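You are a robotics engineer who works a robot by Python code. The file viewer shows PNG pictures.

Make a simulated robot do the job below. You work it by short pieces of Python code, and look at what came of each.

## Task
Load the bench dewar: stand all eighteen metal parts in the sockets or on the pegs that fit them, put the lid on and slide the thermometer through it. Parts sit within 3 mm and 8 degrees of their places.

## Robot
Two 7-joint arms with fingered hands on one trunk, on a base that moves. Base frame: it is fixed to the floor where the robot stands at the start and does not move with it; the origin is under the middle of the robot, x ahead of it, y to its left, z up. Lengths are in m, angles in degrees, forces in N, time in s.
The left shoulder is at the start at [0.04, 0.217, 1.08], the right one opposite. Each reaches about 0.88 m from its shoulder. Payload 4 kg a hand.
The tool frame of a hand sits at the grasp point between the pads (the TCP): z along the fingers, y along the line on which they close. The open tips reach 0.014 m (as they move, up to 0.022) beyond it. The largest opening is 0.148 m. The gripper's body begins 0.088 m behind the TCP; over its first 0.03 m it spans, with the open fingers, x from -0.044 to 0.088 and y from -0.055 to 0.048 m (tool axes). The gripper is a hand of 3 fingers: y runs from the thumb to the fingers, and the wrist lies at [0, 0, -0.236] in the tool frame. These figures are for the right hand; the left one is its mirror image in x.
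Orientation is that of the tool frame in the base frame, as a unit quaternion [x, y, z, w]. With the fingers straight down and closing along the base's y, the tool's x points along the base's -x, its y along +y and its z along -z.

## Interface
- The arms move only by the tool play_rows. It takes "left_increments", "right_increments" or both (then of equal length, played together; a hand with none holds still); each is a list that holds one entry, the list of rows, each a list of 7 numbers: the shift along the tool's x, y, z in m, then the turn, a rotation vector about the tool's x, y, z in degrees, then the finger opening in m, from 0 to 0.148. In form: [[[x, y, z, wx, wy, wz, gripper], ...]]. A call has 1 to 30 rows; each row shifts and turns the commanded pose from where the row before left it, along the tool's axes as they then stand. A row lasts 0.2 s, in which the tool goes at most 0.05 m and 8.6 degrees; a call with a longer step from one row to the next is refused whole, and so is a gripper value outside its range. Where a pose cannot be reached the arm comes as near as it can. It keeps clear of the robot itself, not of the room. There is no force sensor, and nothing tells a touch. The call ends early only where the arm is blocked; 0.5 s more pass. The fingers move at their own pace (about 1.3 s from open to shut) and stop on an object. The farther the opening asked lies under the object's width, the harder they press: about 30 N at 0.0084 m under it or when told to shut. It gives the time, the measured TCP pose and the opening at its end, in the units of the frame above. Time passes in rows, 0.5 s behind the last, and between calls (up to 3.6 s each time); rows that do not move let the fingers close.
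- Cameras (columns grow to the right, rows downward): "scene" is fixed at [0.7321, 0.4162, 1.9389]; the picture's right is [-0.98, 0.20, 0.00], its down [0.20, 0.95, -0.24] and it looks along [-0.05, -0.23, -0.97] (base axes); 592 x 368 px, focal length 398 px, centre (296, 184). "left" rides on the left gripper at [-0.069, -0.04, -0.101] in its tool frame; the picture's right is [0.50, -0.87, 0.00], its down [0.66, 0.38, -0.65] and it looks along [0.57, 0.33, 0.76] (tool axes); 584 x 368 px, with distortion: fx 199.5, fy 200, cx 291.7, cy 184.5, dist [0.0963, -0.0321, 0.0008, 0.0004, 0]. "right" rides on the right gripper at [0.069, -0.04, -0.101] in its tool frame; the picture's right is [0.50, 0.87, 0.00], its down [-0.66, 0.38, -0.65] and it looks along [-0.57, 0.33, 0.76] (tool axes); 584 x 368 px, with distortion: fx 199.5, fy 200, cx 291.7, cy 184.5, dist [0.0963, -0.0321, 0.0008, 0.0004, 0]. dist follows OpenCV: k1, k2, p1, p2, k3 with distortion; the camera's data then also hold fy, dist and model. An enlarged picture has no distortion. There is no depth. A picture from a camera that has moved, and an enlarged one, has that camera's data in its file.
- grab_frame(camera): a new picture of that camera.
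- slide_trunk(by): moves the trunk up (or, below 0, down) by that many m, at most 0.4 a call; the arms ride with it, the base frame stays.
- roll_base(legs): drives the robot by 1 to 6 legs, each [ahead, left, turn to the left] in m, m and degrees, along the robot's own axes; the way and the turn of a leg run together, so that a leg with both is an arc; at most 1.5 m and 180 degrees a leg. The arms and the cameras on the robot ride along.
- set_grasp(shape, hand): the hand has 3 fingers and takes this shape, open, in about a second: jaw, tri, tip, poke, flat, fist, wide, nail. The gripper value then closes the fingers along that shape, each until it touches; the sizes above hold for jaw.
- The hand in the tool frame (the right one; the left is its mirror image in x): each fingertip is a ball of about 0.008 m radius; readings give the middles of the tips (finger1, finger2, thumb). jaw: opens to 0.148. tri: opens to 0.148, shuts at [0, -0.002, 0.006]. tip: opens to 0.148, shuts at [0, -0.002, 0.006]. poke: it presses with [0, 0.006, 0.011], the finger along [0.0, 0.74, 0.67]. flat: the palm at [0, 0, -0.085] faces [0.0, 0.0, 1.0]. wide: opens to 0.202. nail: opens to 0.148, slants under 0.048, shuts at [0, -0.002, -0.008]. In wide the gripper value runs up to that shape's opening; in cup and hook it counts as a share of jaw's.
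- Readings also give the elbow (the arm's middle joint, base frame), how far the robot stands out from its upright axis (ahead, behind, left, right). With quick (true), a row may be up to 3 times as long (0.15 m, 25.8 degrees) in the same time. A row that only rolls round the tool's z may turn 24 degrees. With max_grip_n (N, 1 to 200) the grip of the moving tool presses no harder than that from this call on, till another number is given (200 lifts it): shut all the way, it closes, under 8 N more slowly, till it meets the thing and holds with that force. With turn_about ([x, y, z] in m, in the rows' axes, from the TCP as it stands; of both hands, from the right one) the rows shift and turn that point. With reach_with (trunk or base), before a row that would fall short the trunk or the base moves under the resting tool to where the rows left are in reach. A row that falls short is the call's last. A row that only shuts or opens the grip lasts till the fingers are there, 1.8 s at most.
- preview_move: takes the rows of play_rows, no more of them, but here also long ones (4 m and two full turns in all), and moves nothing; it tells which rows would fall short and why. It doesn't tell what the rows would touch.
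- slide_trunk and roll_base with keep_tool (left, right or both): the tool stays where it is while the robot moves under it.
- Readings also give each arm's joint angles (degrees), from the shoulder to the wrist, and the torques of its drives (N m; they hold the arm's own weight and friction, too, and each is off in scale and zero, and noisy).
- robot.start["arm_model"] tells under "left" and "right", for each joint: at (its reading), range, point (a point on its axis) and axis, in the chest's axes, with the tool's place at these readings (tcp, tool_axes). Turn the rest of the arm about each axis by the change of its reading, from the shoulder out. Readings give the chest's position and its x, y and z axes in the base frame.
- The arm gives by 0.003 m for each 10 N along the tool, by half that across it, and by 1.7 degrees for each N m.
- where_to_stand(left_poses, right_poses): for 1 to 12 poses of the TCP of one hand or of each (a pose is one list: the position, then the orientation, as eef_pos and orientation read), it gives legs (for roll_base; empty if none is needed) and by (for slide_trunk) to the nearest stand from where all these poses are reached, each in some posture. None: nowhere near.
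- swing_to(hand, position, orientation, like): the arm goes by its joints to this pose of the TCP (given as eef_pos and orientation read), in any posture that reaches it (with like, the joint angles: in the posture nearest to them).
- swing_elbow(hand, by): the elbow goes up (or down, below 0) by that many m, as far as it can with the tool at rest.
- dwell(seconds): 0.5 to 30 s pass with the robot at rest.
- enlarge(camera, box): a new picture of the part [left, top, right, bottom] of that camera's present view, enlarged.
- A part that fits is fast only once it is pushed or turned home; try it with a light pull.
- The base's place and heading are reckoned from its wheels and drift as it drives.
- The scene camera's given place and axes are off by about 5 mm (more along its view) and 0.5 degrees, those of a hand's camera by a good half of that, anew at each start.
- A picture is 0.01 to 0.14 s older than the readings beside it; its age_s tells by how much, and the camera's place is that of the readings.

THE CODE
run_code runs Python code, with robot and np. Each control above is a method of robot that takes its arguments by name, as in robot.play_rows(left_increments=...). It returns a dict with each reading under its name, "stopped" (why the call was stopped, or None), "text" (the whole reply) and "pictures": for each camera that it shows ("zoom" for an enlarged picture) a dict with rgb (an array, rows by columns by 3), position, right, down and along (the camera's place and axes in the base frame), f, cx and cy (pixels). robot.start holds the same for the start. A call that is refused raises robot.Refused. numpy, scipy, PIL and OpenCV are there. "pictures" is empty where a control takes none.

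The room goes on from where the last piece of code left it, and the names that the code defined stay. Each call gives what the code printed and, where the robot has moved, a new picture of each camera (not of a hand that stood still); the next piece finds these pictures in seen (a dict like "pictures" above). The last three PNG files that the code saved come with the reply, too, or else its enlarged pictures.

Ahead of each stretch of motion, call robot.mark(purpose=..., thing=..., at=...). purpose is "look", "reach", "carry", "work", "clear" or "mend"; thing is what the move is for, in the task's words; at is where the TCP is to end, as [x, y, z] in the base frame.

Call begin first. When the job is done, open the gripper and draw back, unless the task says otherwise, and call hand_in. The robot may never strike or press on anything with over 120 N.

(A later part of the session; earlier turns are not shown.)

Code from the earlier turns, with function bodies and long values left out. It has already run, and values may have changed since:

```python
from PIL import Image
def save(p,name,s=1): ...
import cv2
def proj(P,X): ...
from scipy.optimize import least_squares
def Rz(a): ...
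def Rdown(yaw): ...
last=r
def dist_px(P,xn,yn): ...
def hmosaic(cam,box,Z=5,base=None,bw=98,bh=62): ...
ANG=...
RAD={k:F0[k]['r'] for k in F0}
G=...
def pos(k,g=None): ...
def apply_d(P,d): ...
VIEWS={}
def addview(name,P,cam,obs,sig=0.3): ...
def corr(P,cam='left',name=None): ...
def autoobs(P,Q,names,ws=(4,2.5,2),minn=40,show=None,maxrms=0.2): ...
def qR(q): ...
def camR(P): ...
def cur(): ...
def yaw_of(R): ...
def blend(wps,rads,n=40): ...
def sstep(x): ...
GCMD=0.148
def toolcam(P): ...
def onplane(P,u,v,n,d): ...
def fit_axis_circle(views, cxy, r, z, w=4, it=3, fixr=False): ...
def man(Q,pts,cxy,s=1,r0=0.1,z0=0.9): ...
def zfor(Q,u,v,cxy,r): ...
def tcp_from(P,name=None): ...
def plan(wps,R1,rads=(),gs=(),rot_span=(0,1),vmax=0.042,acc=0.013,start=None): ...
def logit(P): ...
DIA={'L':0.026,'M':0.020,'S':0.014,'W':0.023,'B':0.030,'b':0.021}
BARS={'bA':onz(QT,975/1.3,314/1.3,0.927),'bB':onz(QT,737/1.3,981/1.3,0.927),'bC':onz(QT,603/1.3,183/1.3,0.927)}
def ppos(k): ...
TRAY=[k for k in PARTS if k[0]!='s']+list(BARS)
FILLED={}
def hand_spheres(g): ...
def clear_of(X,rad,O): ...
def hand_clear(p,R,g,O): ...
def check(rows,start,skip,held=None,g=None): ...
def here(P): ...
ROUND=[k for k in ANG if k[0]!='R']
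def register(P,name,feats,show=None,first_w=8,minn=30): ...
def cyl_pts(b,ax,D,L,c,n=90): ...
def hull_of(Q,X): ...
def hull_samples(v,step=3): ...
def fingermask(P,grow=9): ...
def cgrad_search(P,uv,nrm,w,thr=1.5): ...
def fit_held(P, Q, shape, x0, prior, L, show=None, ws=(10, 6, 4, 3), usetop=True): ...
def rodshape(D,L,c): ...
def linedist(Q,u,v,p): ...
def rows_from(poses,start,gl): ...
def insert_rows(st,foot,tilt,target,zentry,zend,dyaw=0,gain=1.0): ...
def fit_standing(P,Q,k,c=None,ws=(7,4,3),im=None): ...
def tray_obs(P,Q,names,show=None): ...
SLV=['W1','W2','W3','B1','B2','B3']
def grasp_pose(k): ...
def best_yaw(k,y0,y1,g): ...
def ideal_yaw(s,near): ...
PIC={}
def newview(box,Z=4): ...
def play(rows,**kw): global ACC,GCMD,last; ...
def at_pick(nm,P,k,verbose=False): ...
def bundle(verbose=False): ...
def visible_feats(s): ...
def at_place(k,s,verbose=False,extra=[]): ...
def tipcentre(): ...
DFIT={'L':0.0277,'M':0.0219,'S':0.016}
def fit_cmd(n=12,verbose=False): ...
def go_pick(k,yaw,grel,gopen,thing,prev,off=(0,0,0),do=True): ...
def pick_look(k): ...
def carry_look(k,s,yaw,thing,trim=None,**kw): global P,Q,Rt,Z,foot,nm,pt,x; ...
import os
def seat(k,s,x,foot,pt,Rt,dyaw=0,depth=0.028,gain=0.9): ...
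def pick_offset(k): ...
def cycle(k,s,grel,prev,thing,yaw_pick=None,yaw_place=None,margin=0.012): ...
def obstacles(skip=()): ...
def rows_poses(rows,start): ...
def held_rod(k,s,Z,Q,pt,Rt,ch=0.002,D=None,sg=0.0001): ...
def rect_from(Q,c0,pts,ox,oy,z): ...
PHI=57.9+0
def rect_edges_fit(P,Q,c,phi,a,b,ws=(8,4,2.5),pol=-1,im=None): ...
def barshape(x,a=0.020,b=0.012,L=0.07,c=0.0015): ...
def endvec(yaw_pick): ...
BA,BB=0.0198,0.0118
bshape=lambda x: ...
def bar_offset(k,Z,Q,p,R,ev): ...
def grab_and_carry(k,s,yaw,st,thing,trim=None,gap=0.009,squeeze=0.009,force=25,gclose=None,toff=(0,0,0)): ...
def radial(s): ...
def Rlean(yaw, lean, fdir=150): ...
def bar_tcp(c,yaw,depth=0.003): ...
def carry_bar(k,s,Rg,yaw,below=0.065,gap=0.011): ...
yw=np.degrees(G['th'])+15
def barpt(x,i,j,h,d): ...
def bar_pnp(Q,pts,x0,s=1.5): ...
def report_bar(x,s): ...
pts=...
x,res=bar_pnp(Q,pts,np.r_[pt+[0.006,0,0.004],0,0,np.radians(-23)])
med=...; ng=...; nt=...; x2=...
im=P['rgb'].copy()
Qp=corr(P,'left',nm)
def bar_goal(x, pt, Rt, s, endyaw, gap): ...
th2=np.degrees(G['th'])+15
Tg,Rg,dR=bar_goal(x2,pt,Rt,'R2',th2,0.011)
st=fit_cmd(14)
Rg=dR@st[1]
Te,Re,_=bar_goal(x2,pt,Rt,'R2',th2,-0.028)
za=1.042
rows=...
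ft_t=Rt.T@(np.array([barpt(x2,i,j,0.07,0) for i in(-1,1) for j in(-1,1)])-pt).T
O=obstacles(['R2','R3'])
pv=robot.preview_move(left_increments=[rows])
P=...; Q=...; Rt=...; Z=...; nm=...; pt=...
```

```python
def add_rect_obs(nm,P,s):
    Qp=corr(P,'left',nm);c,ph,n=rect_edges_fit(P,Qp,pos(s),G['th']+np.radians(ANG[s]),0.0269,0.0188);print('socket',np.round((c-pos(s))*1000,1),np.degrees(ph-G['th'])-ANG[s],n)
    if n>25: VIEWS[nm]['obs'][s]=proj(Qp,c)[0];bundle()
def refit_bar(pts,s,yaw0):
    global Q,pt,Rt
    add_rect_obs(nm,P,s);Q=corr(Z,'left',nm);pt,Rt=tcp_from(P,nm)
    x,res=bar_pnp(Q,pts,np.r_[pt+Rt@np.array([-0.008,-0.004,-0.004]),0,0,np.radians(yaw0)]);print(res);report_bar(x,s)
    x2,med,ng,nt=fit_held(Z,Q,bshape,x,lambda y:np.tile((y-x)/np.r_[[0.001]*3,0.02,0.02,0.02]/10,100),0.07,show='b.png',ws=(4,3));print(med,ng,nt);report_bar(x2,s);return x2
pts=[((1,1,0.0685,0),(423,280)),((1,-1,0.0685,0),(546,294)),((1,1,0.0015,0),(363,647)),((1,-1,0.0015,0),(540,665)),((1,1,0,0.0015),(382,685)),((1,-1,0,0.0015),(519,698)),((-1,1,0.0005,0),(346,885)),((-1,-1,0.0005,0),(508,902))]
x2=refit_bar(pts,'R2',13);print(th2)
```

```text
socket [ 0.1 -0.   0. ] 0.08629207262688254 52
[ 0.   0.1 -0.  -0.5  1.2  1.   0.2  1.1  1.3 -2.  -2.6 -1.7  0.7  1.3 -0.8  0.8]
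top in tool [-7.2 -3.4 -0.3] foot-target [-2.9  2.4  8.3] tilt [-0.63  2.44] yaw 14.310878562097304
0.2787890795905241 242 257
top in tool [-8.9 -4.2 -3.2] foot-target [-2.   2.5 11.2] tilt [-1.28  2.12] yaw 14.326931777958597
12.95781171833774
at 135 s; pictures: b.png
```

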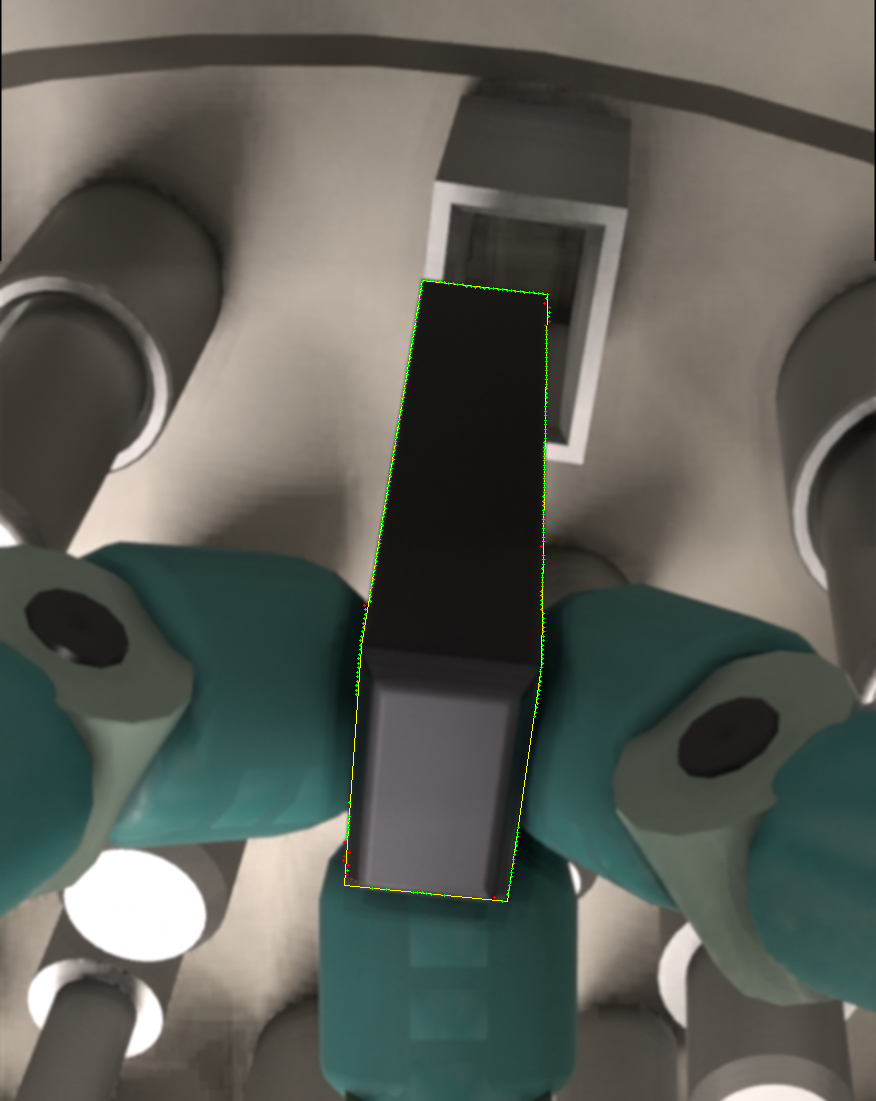

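```python
robot.mark(purpose='carry',thing='bar into its socket',at=[float(a) for a in Te])
foot=barpt(x2,0,0,0.07,0)
rows,pe=insert_rows((pt,Rt),foot,x2[3:5],pos('R2'),G['ZS'],G['ZS']-0.0275,dyaw=th2-np.degrees(x2[5]))
print(pe[0],hand_clear(pe[0],pe[1],0.022,obstacles(['R2'])))
play(rows);print(last['left_fingertips']);FILLED['R2']='bC'
nm,P=newview([190,50,400,225],Z=5);save(P,'a.png');os.remove('b.png')
```

```text
[0.7753 0.0617 0.9461] (0.007111369723525142, 'PS3')
t 137.3 cam [0.7766 0.0609 0.9463] eef [0.7756 0.0611 0.9457] yaw 48.0 tilt [0.56 3.09] g 0.0156 q [-33.3, 120.6, 28.5, 100.4, -96.7, 96.5, 12.3] stop None
[[-0.0136, 0.0058, 0.0036], [0.0071, 0.0038, 0.004], [-0.0008, -0.0118, 0.0039]]
at 137 s; pictures: scene, left, a.png
```

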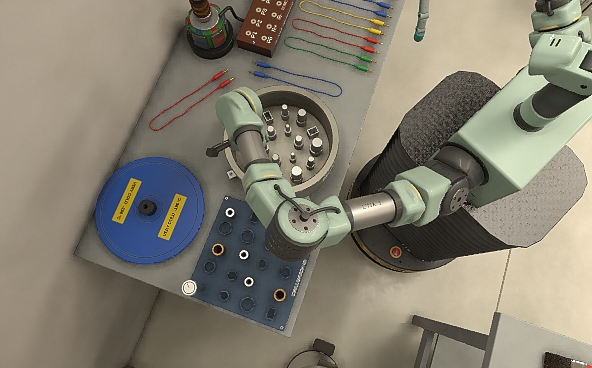

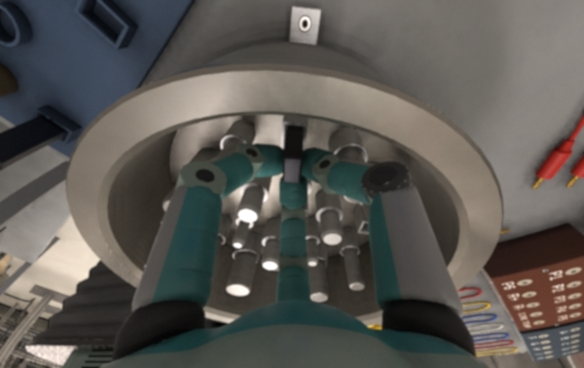

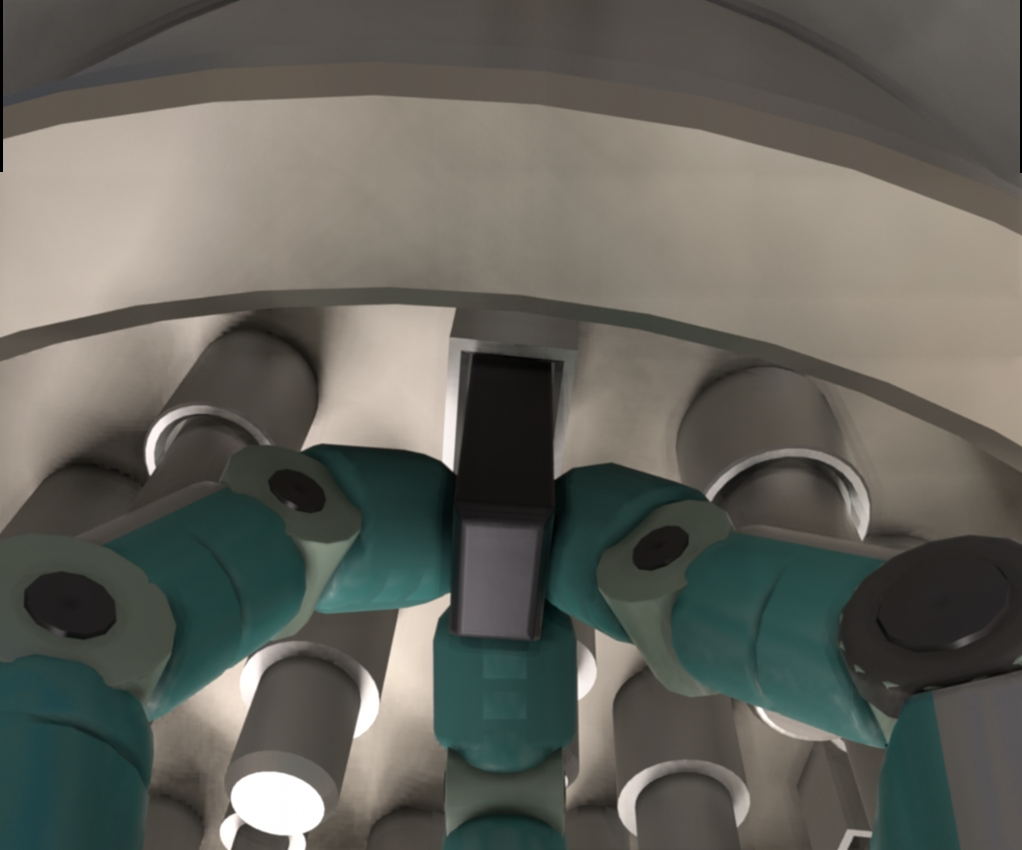

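```python
yb=PHI-30;ev=endvec(yb);print(ev)
offb=ev*0.0095+[0,0,-0.002]
for s,y in [('R1',73),('R3',-17)]:
    T=pos(s)-radial(s)*0.0095+[0,0,0.042-0.0055];print(s,hand_clear(T,Rdown(y),0.021,obstacles([s])))
if go_pick('bA',yb,0.022,0.028,'bar on the tray','R2',off=offb):
    nm,P=newview([100,0,490,260]);p,R=at_pick(nm,P,'bA');save(P,'a.png')
    Z=hmosaic('left',[243,90,341,205],Z=6);Q=corr(Z,'left',nm);im=Z['rgb'].copy()
    v,_=hull_of(Q,bshape(np.r_[BARS['bA'],0,0,np.radians(PHI)]));cv2.polylines(im,[v.round().astype(np.int32)],True,(255,255,0),1);Image.fromarray(im).resize((876,1017)).save('b.png')
    print('wanted in tool',R.T@(-ev*0.0095))
```

```text
[0.5314 0.8471 0.    ]
R1 (0.0037370544104433426, 'Sl1')
R3 (0.0037690563028917497, 'Sl3')
bA rows 12 clear (0.0073, 'Sm1') target [0.7023 0.2922 0.9211]
t 138.0 cam [0.7755 0.062  0.9467] eef [0.7762 0.0611 0.9457] yaw 48.0 tilt [0.62 3.14] g 0.0198 q [-33.3, 120.7, 28.5, 100.3, -96.6, 96.5, 12.3] stop None
t 141.2 cam [0.7001 0.293  0.9215] eef [0.7002 0.2918 0.9209] yaw 28.0 tilt [-0.08  0.1 ] g 0.0271 q [56.2, 120.5, -54.9, 131.5, -105.1, 99.6, -17.9] stop None
V37 ['B1']
model top in tool [ 6.8 -6.3 -4.7] view d [ 0.  -0.2 -0.1]
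wanted in tool [ 0.0082 -0.0047 -0.    ]
at 141 s; pictures: scene, left, a.png, b.png
```

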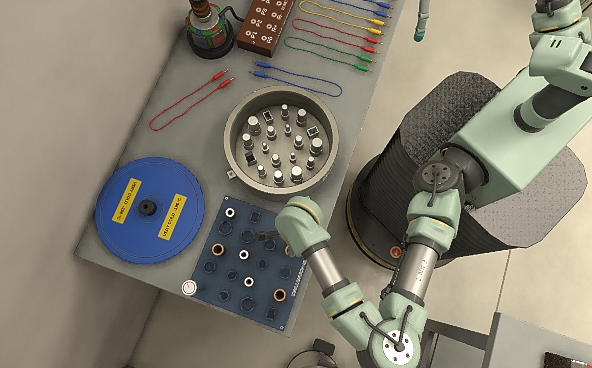

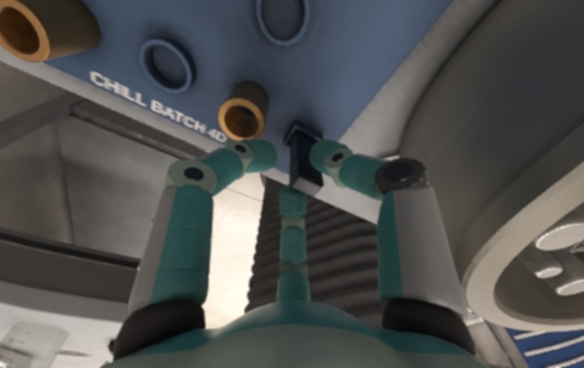

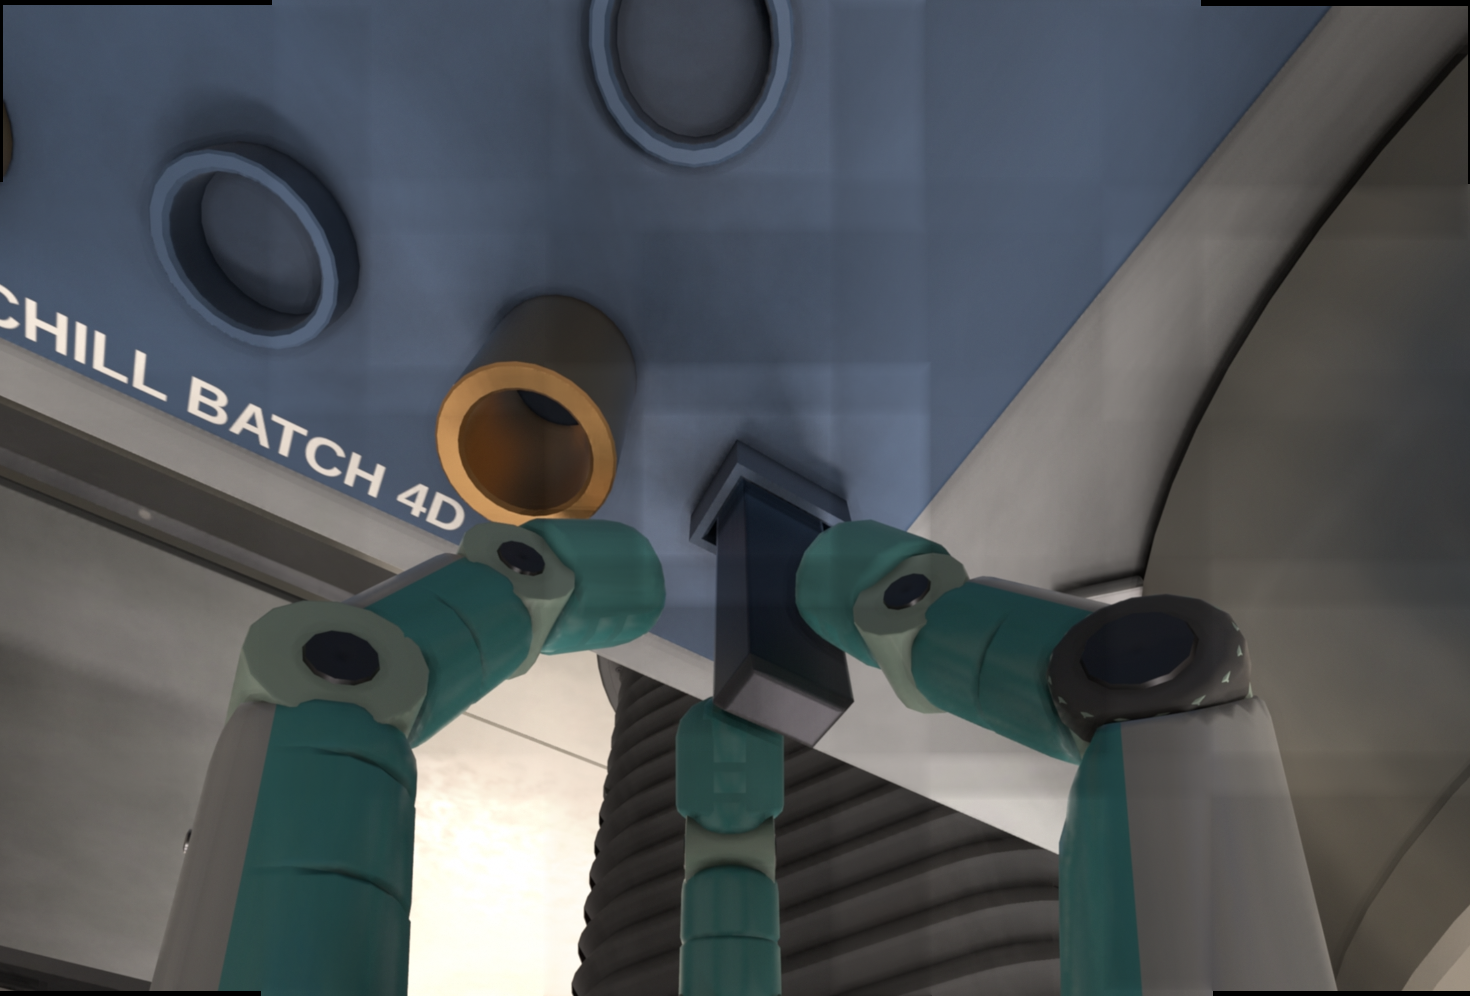

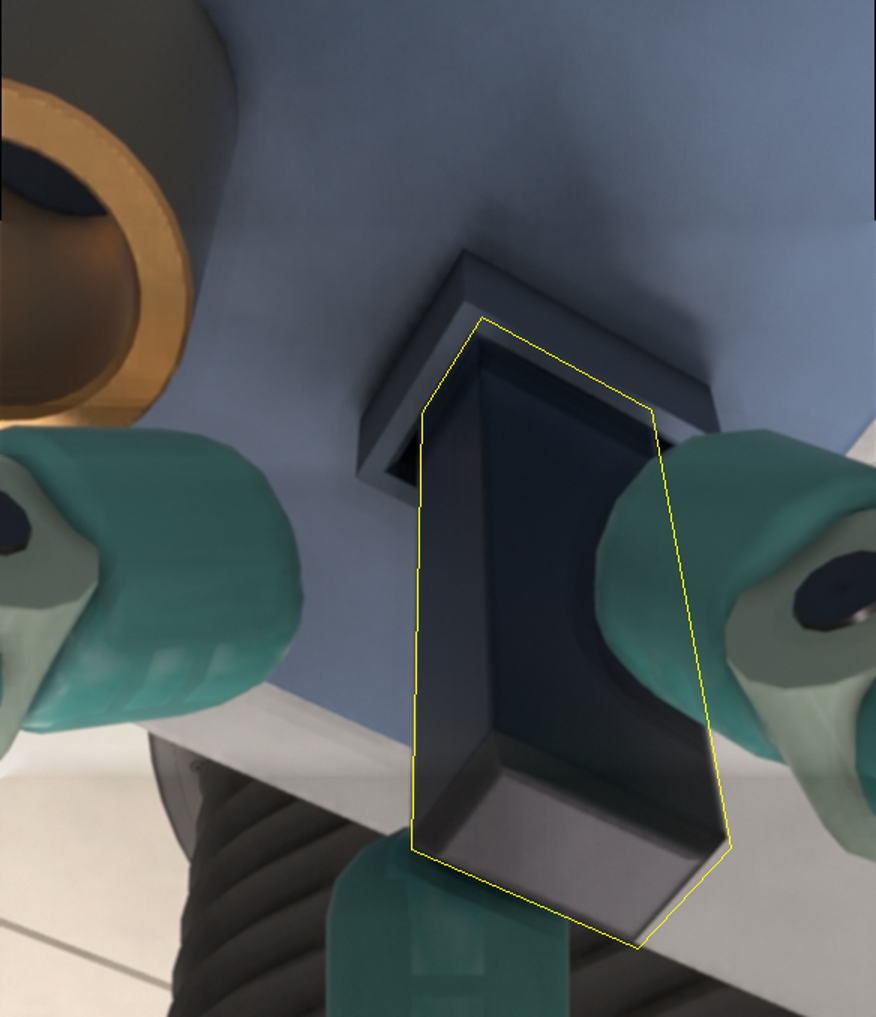

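```python
play([[-0.0013,-0.0015,0,0,0,0,GCMD],[0,0,0,0,0,0,0.010]],max_grip_n=12);print(last['left_fingertips'])
nm,P=newview([100,0,490,260]);pt,Rt=at_pick(nm,P,'bA')
Z=hmosaic('left',[243,90,341,205],Z=6);Q=corr(Z,'left',nm)
x0=np.r_[BARS['bA'],0,0,np.radians(PHI)];im=Z['rgb'].copy()
v,_=hull_of(Q,bshape(x0));cv2.polylines(im,[v.round().astype(np.int32)],True,(255,255,0),1);Image.fromarray(im).resize((876,1017)).save('b.png')
```

```text
t 142.8 cam [0.7023 0.2916 0.9215] eef [0.7033 0.2901 0.9206] yaw 27.9 tilt [-0.04  0.07] g 0.0121 q [56.0, 120.2, -54.7, 131.2, -105.2, 99.6, -17.8] stop None
[[-0.0069, 0.0033, 0.0026], [0.0103, 0.0076, 0.0051], [0.0, -0.0138, 0.006]]
V38 ['B1']
model top in tool [ 8.  -4.  -4.7] view d [ 0.2 -0.2 -0. ]
at 143 s; pictures: scene, left, b.png
```

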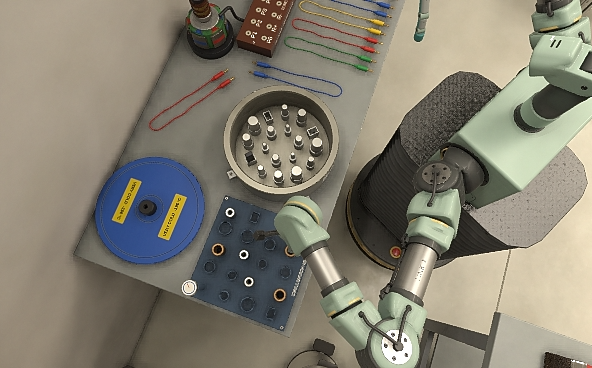

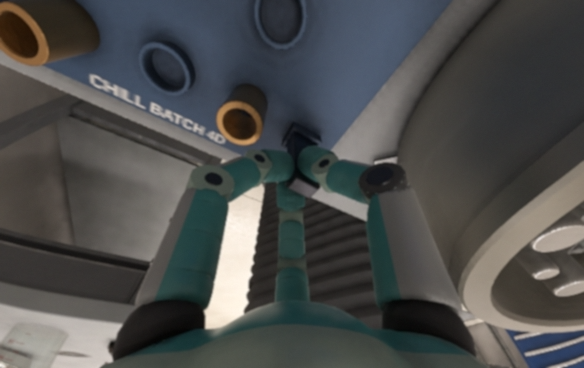

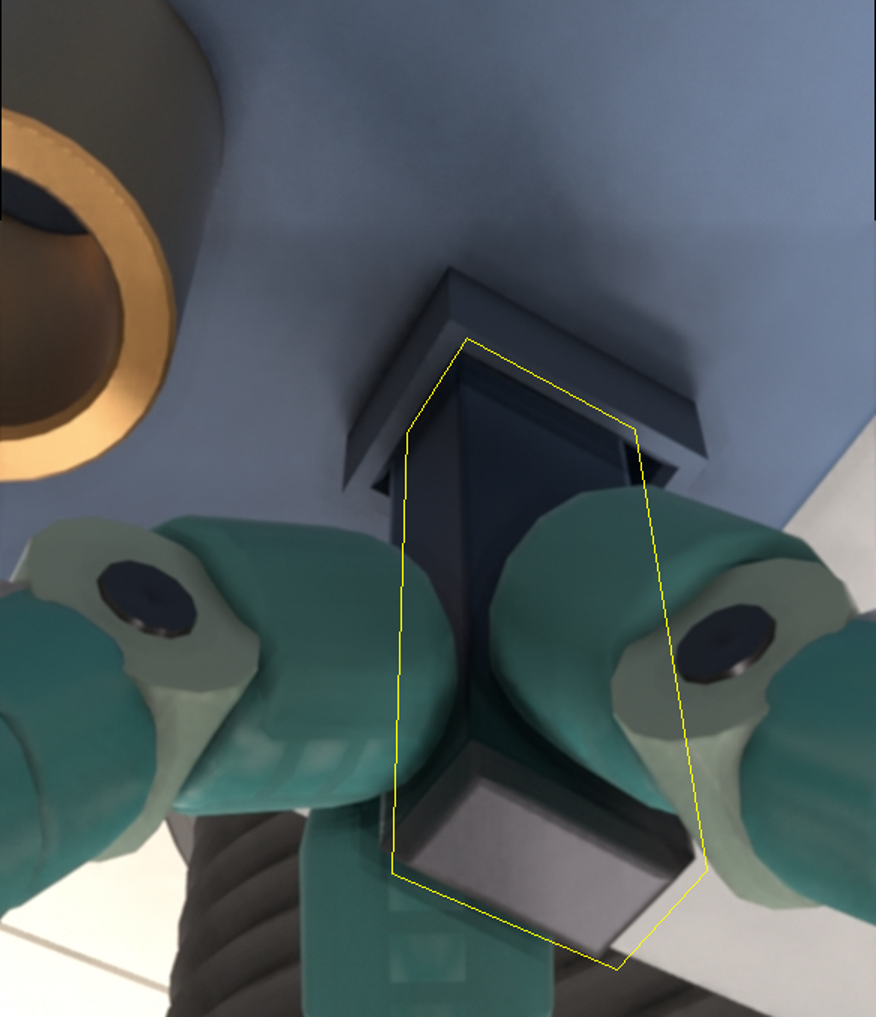

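```python
def carry_bar2(k,s,yaw,below=0.065,gap=0.011,eo=0.008):
    st=fit_cmd(14);p0,R=st;Rg=Rdown(yaw)
    T=pos(s)-eo*radial(s);T[2]+=below+gap;za=G['ZS']+0.054+0.022+below
    rows,tr=plan([[p0[0],p0[1],za],[T[0],T[1],za],T],Rg,rads=[(0.055,0.05),(0.04,0.05)],rot_span=(0.25,0.82),start=st,vmax=0.035,acc=0.009)
    O=obstacles([k,s]);a=np.linspace(0,2*np.pi,12,endpoint=False);ring=np.c_[0.02*np.cos(a),0.02*np.sin(a),np.full(12,-below-0.002)]
    pc=min((clear_of(ring+p,0,O) for p,_,_ in rows_poses(rows,st)),key=lambda a:a[0])
    ck=check(rows,st,[k,s],None,0.014);print(len(rows),ck[0],pc,T)
    pv=robot.preview_move(left_increments=[rows])
    if 'every row' not in pv['text']: print(pv['text']);return False
    if ck[0][0]<0.002 or pc[0]<0.004: return False
    robot.mark(purpose='carry',thing='bar to its socket',at=[float(T[0]),float(T[1]),float(G['ZS']+0.038)])
    play(rows);TRAY.remove(k);return True
if carry_bar2('bA','R1',ideal_yaw('R1',73)):
    print(last['left_fingertips'])
    nm,P,Z,Q,pt,Rt=at_place('bA','R1');save(Z,'b.png',1.5)
```

```text
19 (0.0145, 'B1') (0.007879391673751946, 'B1') [ 0.7129 -0.0382  0.983 ]
t 147.3 cam [ 0.7122 -0.0398  0.9839] eef [ 0.7124 -0.0405  0.9833] yaw 72.6 tilt [-0.12 -0.1 ] g 0.0126 q [-38.2, 136.1, 34.4, 96.7, -81.9, 88.3, 46.6] stop None
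[[-0.0063, 0.0027, 0.0021], [0.0111, 0.006, 0.0047], [0.0004, -0.0129, 0.0047]]
V39 ['PS3', 'PB1', 'PS1', 'PB2']
view d [ 0.  -0.1 -0.4]
at 147 s; pictures: scene, left, a.png, b.png
```

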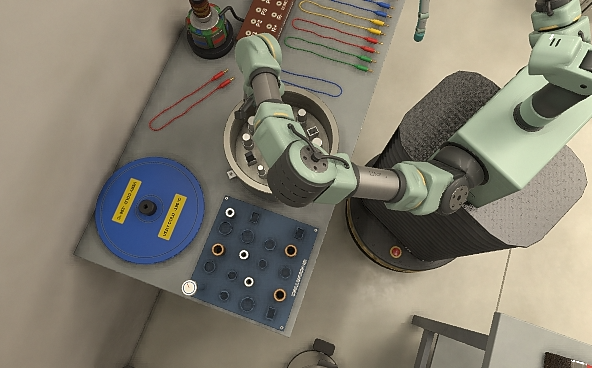

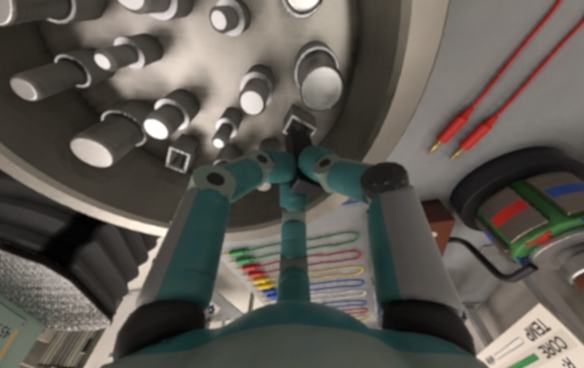

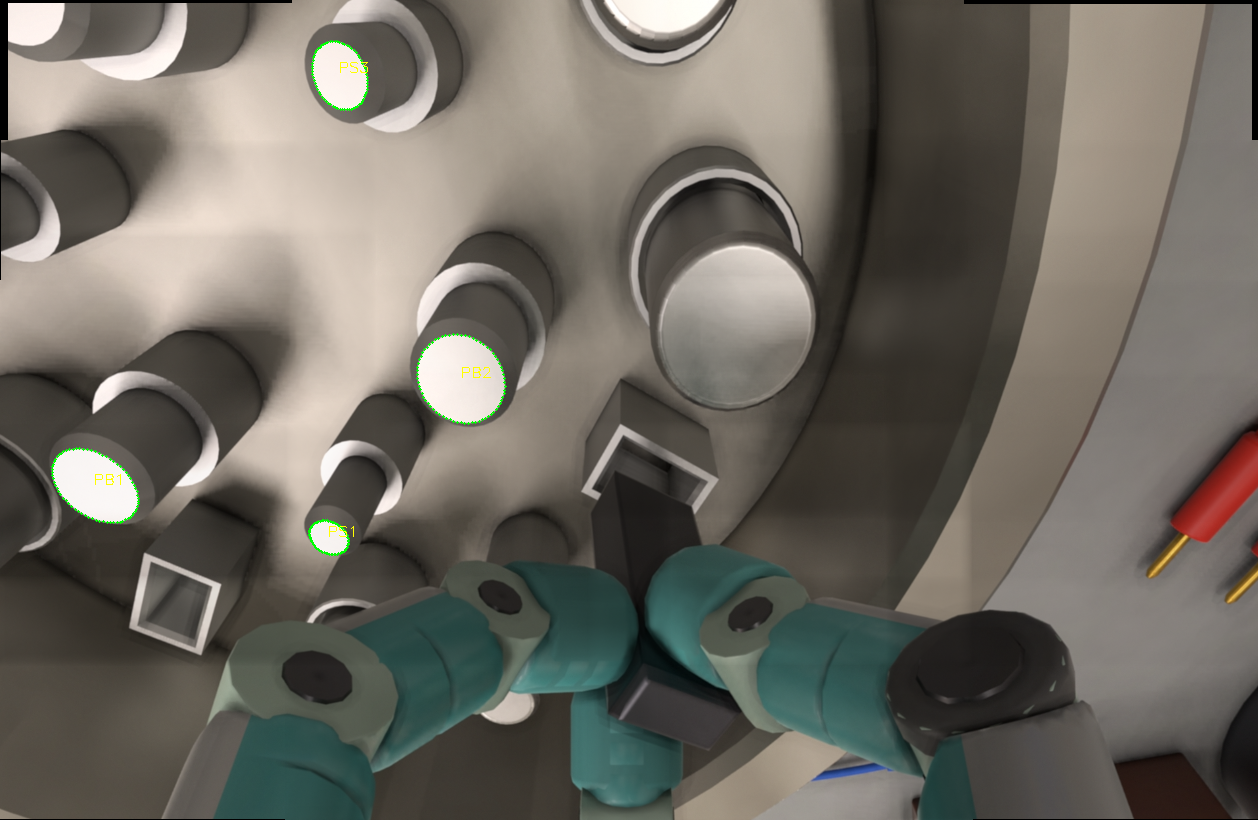

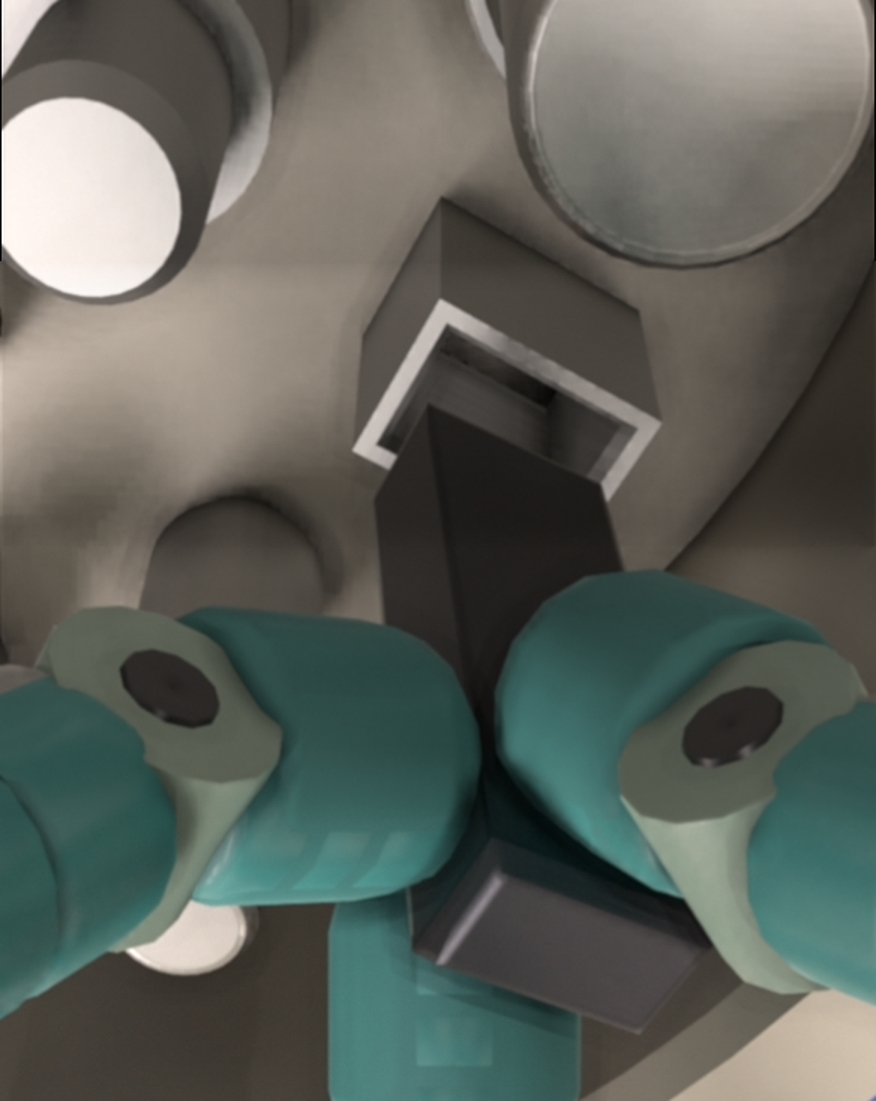

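```python
def refit_bar(pts,s,yaw0,init=(0.008,-0.004,-0.005)):
    global Q,pt,Rt
    add_rect_obs(nm,P,s);Q=corr(Z,'left',nm);pt,Rt=tcp_from(P,nm)
    x,res=bar_pnp(Q,pts,np.r_[pt+Rt@np.array(init),0,0,np.radians(yaw0)]);print(res);report_bar(x,s)
    x2,med,ng,nt=fit_held(Z,Q,bshape,x,lambda y:np.tile((y-x)/np.r_[[0.001]*3,0.02,0.02,0.02]/10,100),0.07,show='b.png',ws=(4,3));print(med,ng,nt);report_bar(x2,s);return x2
pts=[((-1,1,0.0685,0),(430,406)),((1,1,0.0685,0),(601,484)),((-1,-1,0.0685,0),(376,497)),((-1,1,0.0015,0),(494,841)),((-1,-1,0.0015,0),(414,950)),((1,-1,0.0015,0),(640,1033))]
th1=np.degrees(G['th'])+285
x2=refit_bar(pts,'R1',th1);print(th1,Rt.T@(barpt(x2,0,0,0.010,0)-pt));os.remove('a.png')
```

```text
socket [0.1 0.1 0. ] -0.058455208343957565 55
[ 0.6 -2.3  0.4  0.6 -0.6  1.9  0.3 -0.4  0.3  1.5 -0.9 -1.2]
top in tool [ 8.7 -5.6 -3.2] foot-target [-1.7  1.5 10.7] tilt [-1.8   3.96] yaw 283.76576030445005
0.1637098611976171 162 171
top in tool [ 9.1 -5.4 -3.2] foot-target [-1.8  1.6 10.7] tilt [-1.62  4.33] yaw 283.9145327757088
282.95627160121415 [ 0.0084 -0.0049  0.0068]
at 147 s; pictures: b.png
```

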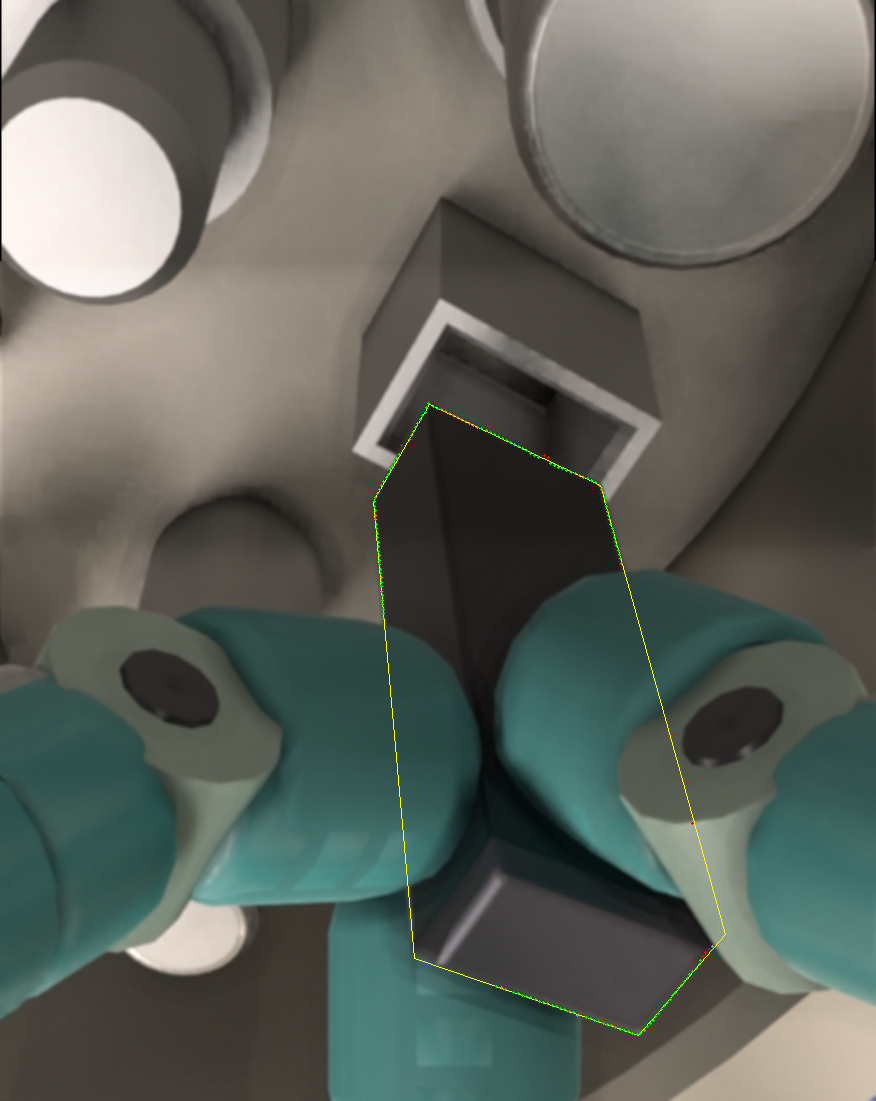

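```python
foot=barpt(x2,0,0,0.07,0)
rows,pe=insert_rows((pt,Rt),foot,x2[3:5],pos('R1'),G['ZS'],G['ZS']-0.0275,dyaw=th1-np.degrees(x2[5]))
print(pe[0],hand_clear(pe[0],pe[1],0.022,obstacles(['R1'])))
play(rows);print(last['left_fingertips']);FILLED['R1']='bA'
nm,P=newview([190,50,400,225],Z=5);save(P,'a.png');os.remove('b.png')
```

```text
[ 0.7125 -0.0361  0.9454] (0.0034114061904380634, 'PB2')
t 149.9 cam [ 0.7123 -0.0358  0.9435] eef [ 0.7125 -0.0347  0.9436] yaw 71.8 tilt [ 1.44 -4.01] g 0.0125 q [-40.4, 131.0, 35.2, 104.2, -87.7, 79.9, 54.9] stop None
[[-0.0063, 0.0027, 0.0021], [0.0111, 0.006, 0.0047], [0.0004, -0.0129, 0.0047]]
at 150 s; pictures: scene, left, a.png
```

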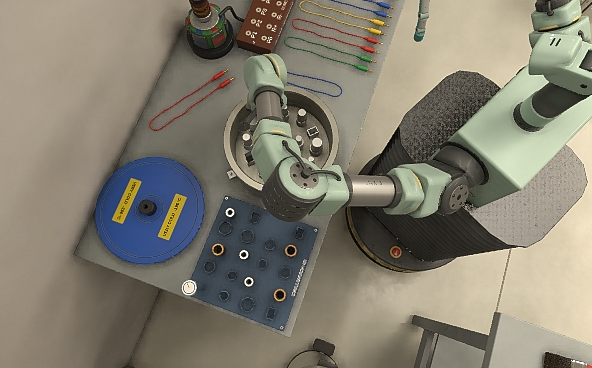

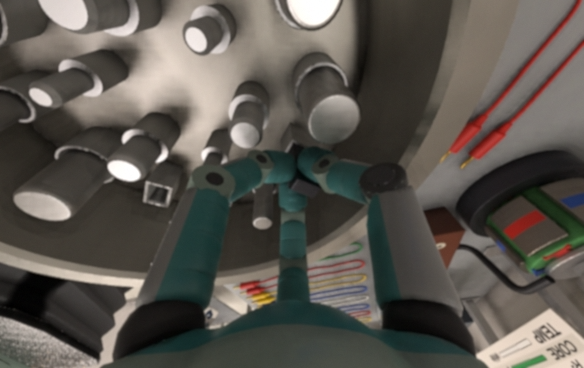

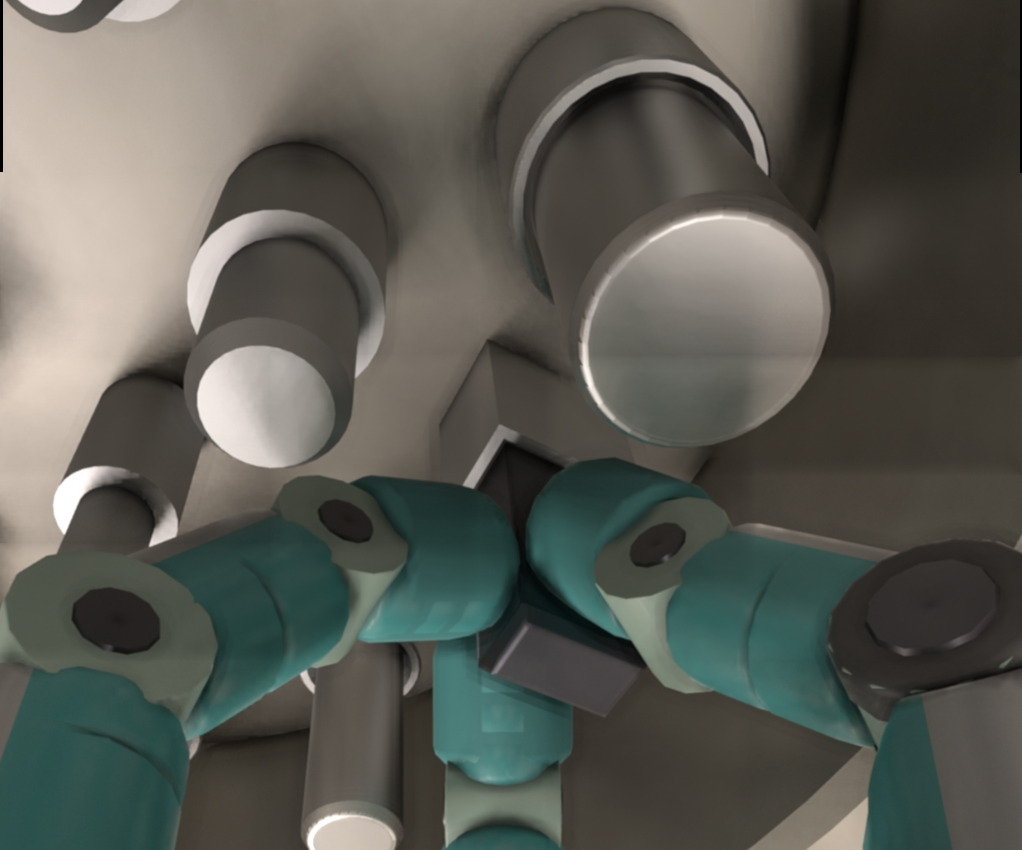

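```python
V39=PIC['V39'];Q39=corr(V39,'left','V39')
for k,r in [('PB2',0.0131),('PS1',0.0089),('PB1',0.0131),('PS3',0.0089)]:
    print(k,fit_axis_circle([(Q39,-1,None)],pos(k)[:2],r,G['ZS'],w=6),G['ZS'],G['ZP'])
for s in ['PS3','PB3','PS2','PB1','PS1','PB2']:
    T=pos(s)+[0,0,0.012-0.0045];g=(0.030 if s[1]=='B' else 0.023)+0.005;y=ideal_yaw(s,60)
    print(s,round(y),[(d,round(hand_clear(T,Rdown(y+d),g,obstacles([s]))[0]*1000,1)) for d in (-15,-10,-5,0,5,10,15)],hand_clear(T,Rdown(y),g,obstacles([s]))[1])
for k in SLV:
    print(k,pos(k),[(y,round(hand_clear(grasp_pose(k),Rdown(y),DIA[k[0]]+0.012,obstacles([k]))[0]*1000)) for y in range(-30,151,15)])
```

```text
PB2 (np.float64(0.01348), np.float64(0.90702), 0.018, 48) 0.9069090304426304 0.9350741112894397
PS1 (np.float64(0.0095), np.float64(0.90702), 0.033, 55) 0.9069090304426304 0.9350741112894397
PB1 (np.float64(0.01351), np.float64(0.90709), 0.047, 52) 0.9069090304426304 0.9350741112894397
PS3 (np.float64(0.00949), np.float64(0.90697), 0.016, 40) 0.9069090304426304 0.9350741112894397
PS3 28 [(-15, 0.7), (-10, 2.2), (-5, 4.1), (0, 6.2), (5, 4.6), (10, 2.7), (15, 1.2)] R2
PB3 88 [(-15, -1.3), (-10, 0.5), (-5, 2.8), (0, 5.3), (5, 5.7), (10, 3.4), (15, 1.4)] Sm2
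PS2 28 [(-15, 3.6), (-10, 5.1), (-5, 6.1), (0, 3.8), (5, 1.7), (10, -0.1), (15, -1.5)] Sl2
PB1 88 [(-15, 10.8), (-10, 8.0), (-5, 5.2), (0, 2.5), (5, -0.0), (10, -2.1), (15, -3.7)] Sl3
PS1 28 [(-15, 3.6), (-10, 5.1), (-5, 7.0), (0, 6.7), (5, 4.6), (10, 2.7), (15, 1.2)] Sm3
PB2 88 [(-15, -3.7), (-10, -2.1), (-5, -0.0), (0, 2.5), (5, 2.3), (10, 0.1), (15, -1.8)] Sl1
W1 [0.8648 0.195  0.8952] [(-30, 20), (-15, 27), (0, 37), (15, 40), (30, 32), (45, 23), (60, 18), (75, 18), (90, 20), (105, 27), (120, 37), (135, 40), (150, 32)]
W2 [0.8489 0.3103 0.8952] [(-30, 14), (-15, 21), (0, 30), (15, 29), (30, 21), (45, 14), (60, 11), (75, 11), (90, 14), (105, 21), (120, 30), (135, 29), (150, 21)]
W3 [0.8488 0.3794 0.8952] [(-30, 21), (-15, 15), (0, 14), (15, 3), (30, 2), (45, 15), (60, 33), (75, 29), (90, 21), (105, 15), (120, 14), (135, 15), (150, 21)]
B1 [0.7292 0.3258 0.8952] [(-30, 57), (-15, 61), (0, 57), (15, 50), (30, 47), (45, 48), (60, 53), (75, 57), (90, 57), (105, 61), (120, 57), (135, 50), (150, 47)]
B2 [0.7793 0.4273 0.8952] [(-30, 35), (-15, 44), (0, 48), (15, 38), (30, 30), (45, 25), (60, 25), (75, 28), (90, 35), (105, 44), (120, 48), (135, 38), (150, 30)]
B3 [0.9121 0.2832 0.8952] [(-30, 23), (-15, 15), (0, 11), (15, 11), (30, 15), (45, 20), (60, 2), (75, -16), (90, -19), (105, -3), (120, 11), (135, 11), (150, 15)]
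at 150 s; pictures: none, as the robot has not moved
```

```python
for k in ['PS1','PS2','PS3','PB1','PB2','PB3']: ANG['H'+k]=ANG[k];RAD['H'+k]=0.0135 if k[1]=='B' else 0.0095
def pos(k,g=None):
    g=G if g is None else g
    if k in ANG:
        a=g['th']+np.radians(ANG[k]);R,z=(g['Rp'],g['ZP']) if k[0]=='P' else (g['Rp'],g['ZS']) if k[0]=='H' else (g['Rs'],g['ZS'])
        return np.array([g['cx']+R*np.cos(a),g['cy']+R*np.sin(a),z])
    return np.array([g[k+'x'],g[k+'y'],g['z'+k[0]]])
_obst=obstacles
def obstacles(skip=()): return _obst(list(skip)+[k for k in ANG if k[0]=='H'])
def at_place(k,s,verbose=False):
    nm,P=newview([130,0,460,215])
    feats=[f for f in ROUND if not(f[0]=='P' and (f in FILLED or f==s))]+['H'+f for f in ROUND if f[0]=='P' and f not in FILLED]
    o=register(P,nm,feats,first_w=7,minn=26);bundle()
    o=autoobs(P,corr(P,'left',nm),feats,ws=(3,2.5,2),minn=26,show='a.png');VIEWS[nm]['obs']=o;bundle(verbose)
    Z=hmosaic('left',[243,90,341,210],Z=6);Q=corr(Z,'left',nm);pt,Rt=tcp_from(P,nm)
    print(nm,{f:round(float(np.abs(proj(corr(P,'left',nm),pos(f))[0]-v).max()),1) for f,v in o.items()},'view d',np.round(VIEWS[nm]['d'][:3]*1000,1))
    return nm,P,Z,Q,pt,Rt
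DFIT.update({'W':0.0228,'B':0.0297})
def combo():
    a=Image.open('a.png');b=Image.open('b.png');a=a.resize((int(a.width*750/a.height),750));b=b.resize((int(b.width*750/b.height),750))
    c=Image.new('RGB',(a.width+b.width,750));c.paste(a,(0,0));c.paste(b,(a.width,0));c.save('c.png');os.remove('a.png');os.remove('b.png')
def carry_look(k,s,yaw,thing,trim=None,**kw):
    global nm,P,Z,Q,pt,Rt,x,foot
    st=fit_cmd(14)
    if grab_and_carry(k,s,yaw,st,thing,trim,force=18,**kw):
        print(last['left_fingertips'])
        nm,P,Z,Q,pt,Rt=at_place(k,s);x,foot=held_rod(k,s,Z,Q,pt,Rt,ch=0.0005);combo()
cycle('B1','PB2',0.021,'R1','brass sleeve',yaw_pick=85,yaw_place=ideal_yaw('PB2',88)+2)
```

```text
yaws 71.9475736536816 85 89.95683379395467 None
B1 rows 16 clear (0.0028, 'PB2') target [0.7292 0.3258 0.8922]
t 150.9 cam [ 0.7124 -0.0355  0.9439] eef [ 0.7126 -0.0343  0.944 ] yaw 71.8 tilt [ 1.47 -3.98] g 0.0208 q [-40.4, 131.0, 35.2, 104.1, -87.7, 80.0, 54.8] stop None
t 154.9 cam [0.7288 0.3261 0.8923] eef [0.7292 0.3264 0.892 ] yaw 85.1 tilt [ 0.16 -0.15] g 0.0415 q [56.9, 123.2, -65.1, 126.2, -105.4, 91.6, 33.0] stop None
V41 []
model top in tool [ 0.2 -0.3 -2.9] view d [0. 0. 0.]
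B1 PB2 rows 15 clear ((0.0226, 'Sl1'), (0.02, 'Sl1')) target [0.7154 0.0039 0.9812]
t 159.4 cam [0.717  0.0027 0.9817] eef [0.7167 0.0037 0.9801] yaw 89.9 tilt [0.17 0.08] g 0.0222 q [-32.8, 130.7, 30.7, 103.3, -85.4, 89.2, 64.6] stop None
[[-0.0155, 0.0094, 0.0061], [0.0151, 0.0084, 0.0058], [-0.0003, -0.0172, 0.0061]]
V42 {'PS3': 0.3, 'PB3': 0.2, 'PS2': 0.2, 'PB1': 0.4, 'Sl3': 2.6, 'Ss1': 0.4, 'Sl1': 1.0, 'Sm1': 0.5, 'HPS3': 0.3, 'HPB3': 0.2, 'HPS2': 0.5, 'HPB1': 0.6, 'HPB2': 0.6} view d [-0.4 -0.1 -0. ]
fit 0.87 56 93 tips [-0.5  0.3] top in tool [-0.4  0.2 -4.8] foot-target [ 3.7 -2.2 11.3] tilt [ 3.97 -2.43]
at 159 s; pictures: scene, left, p.png, c.png
```

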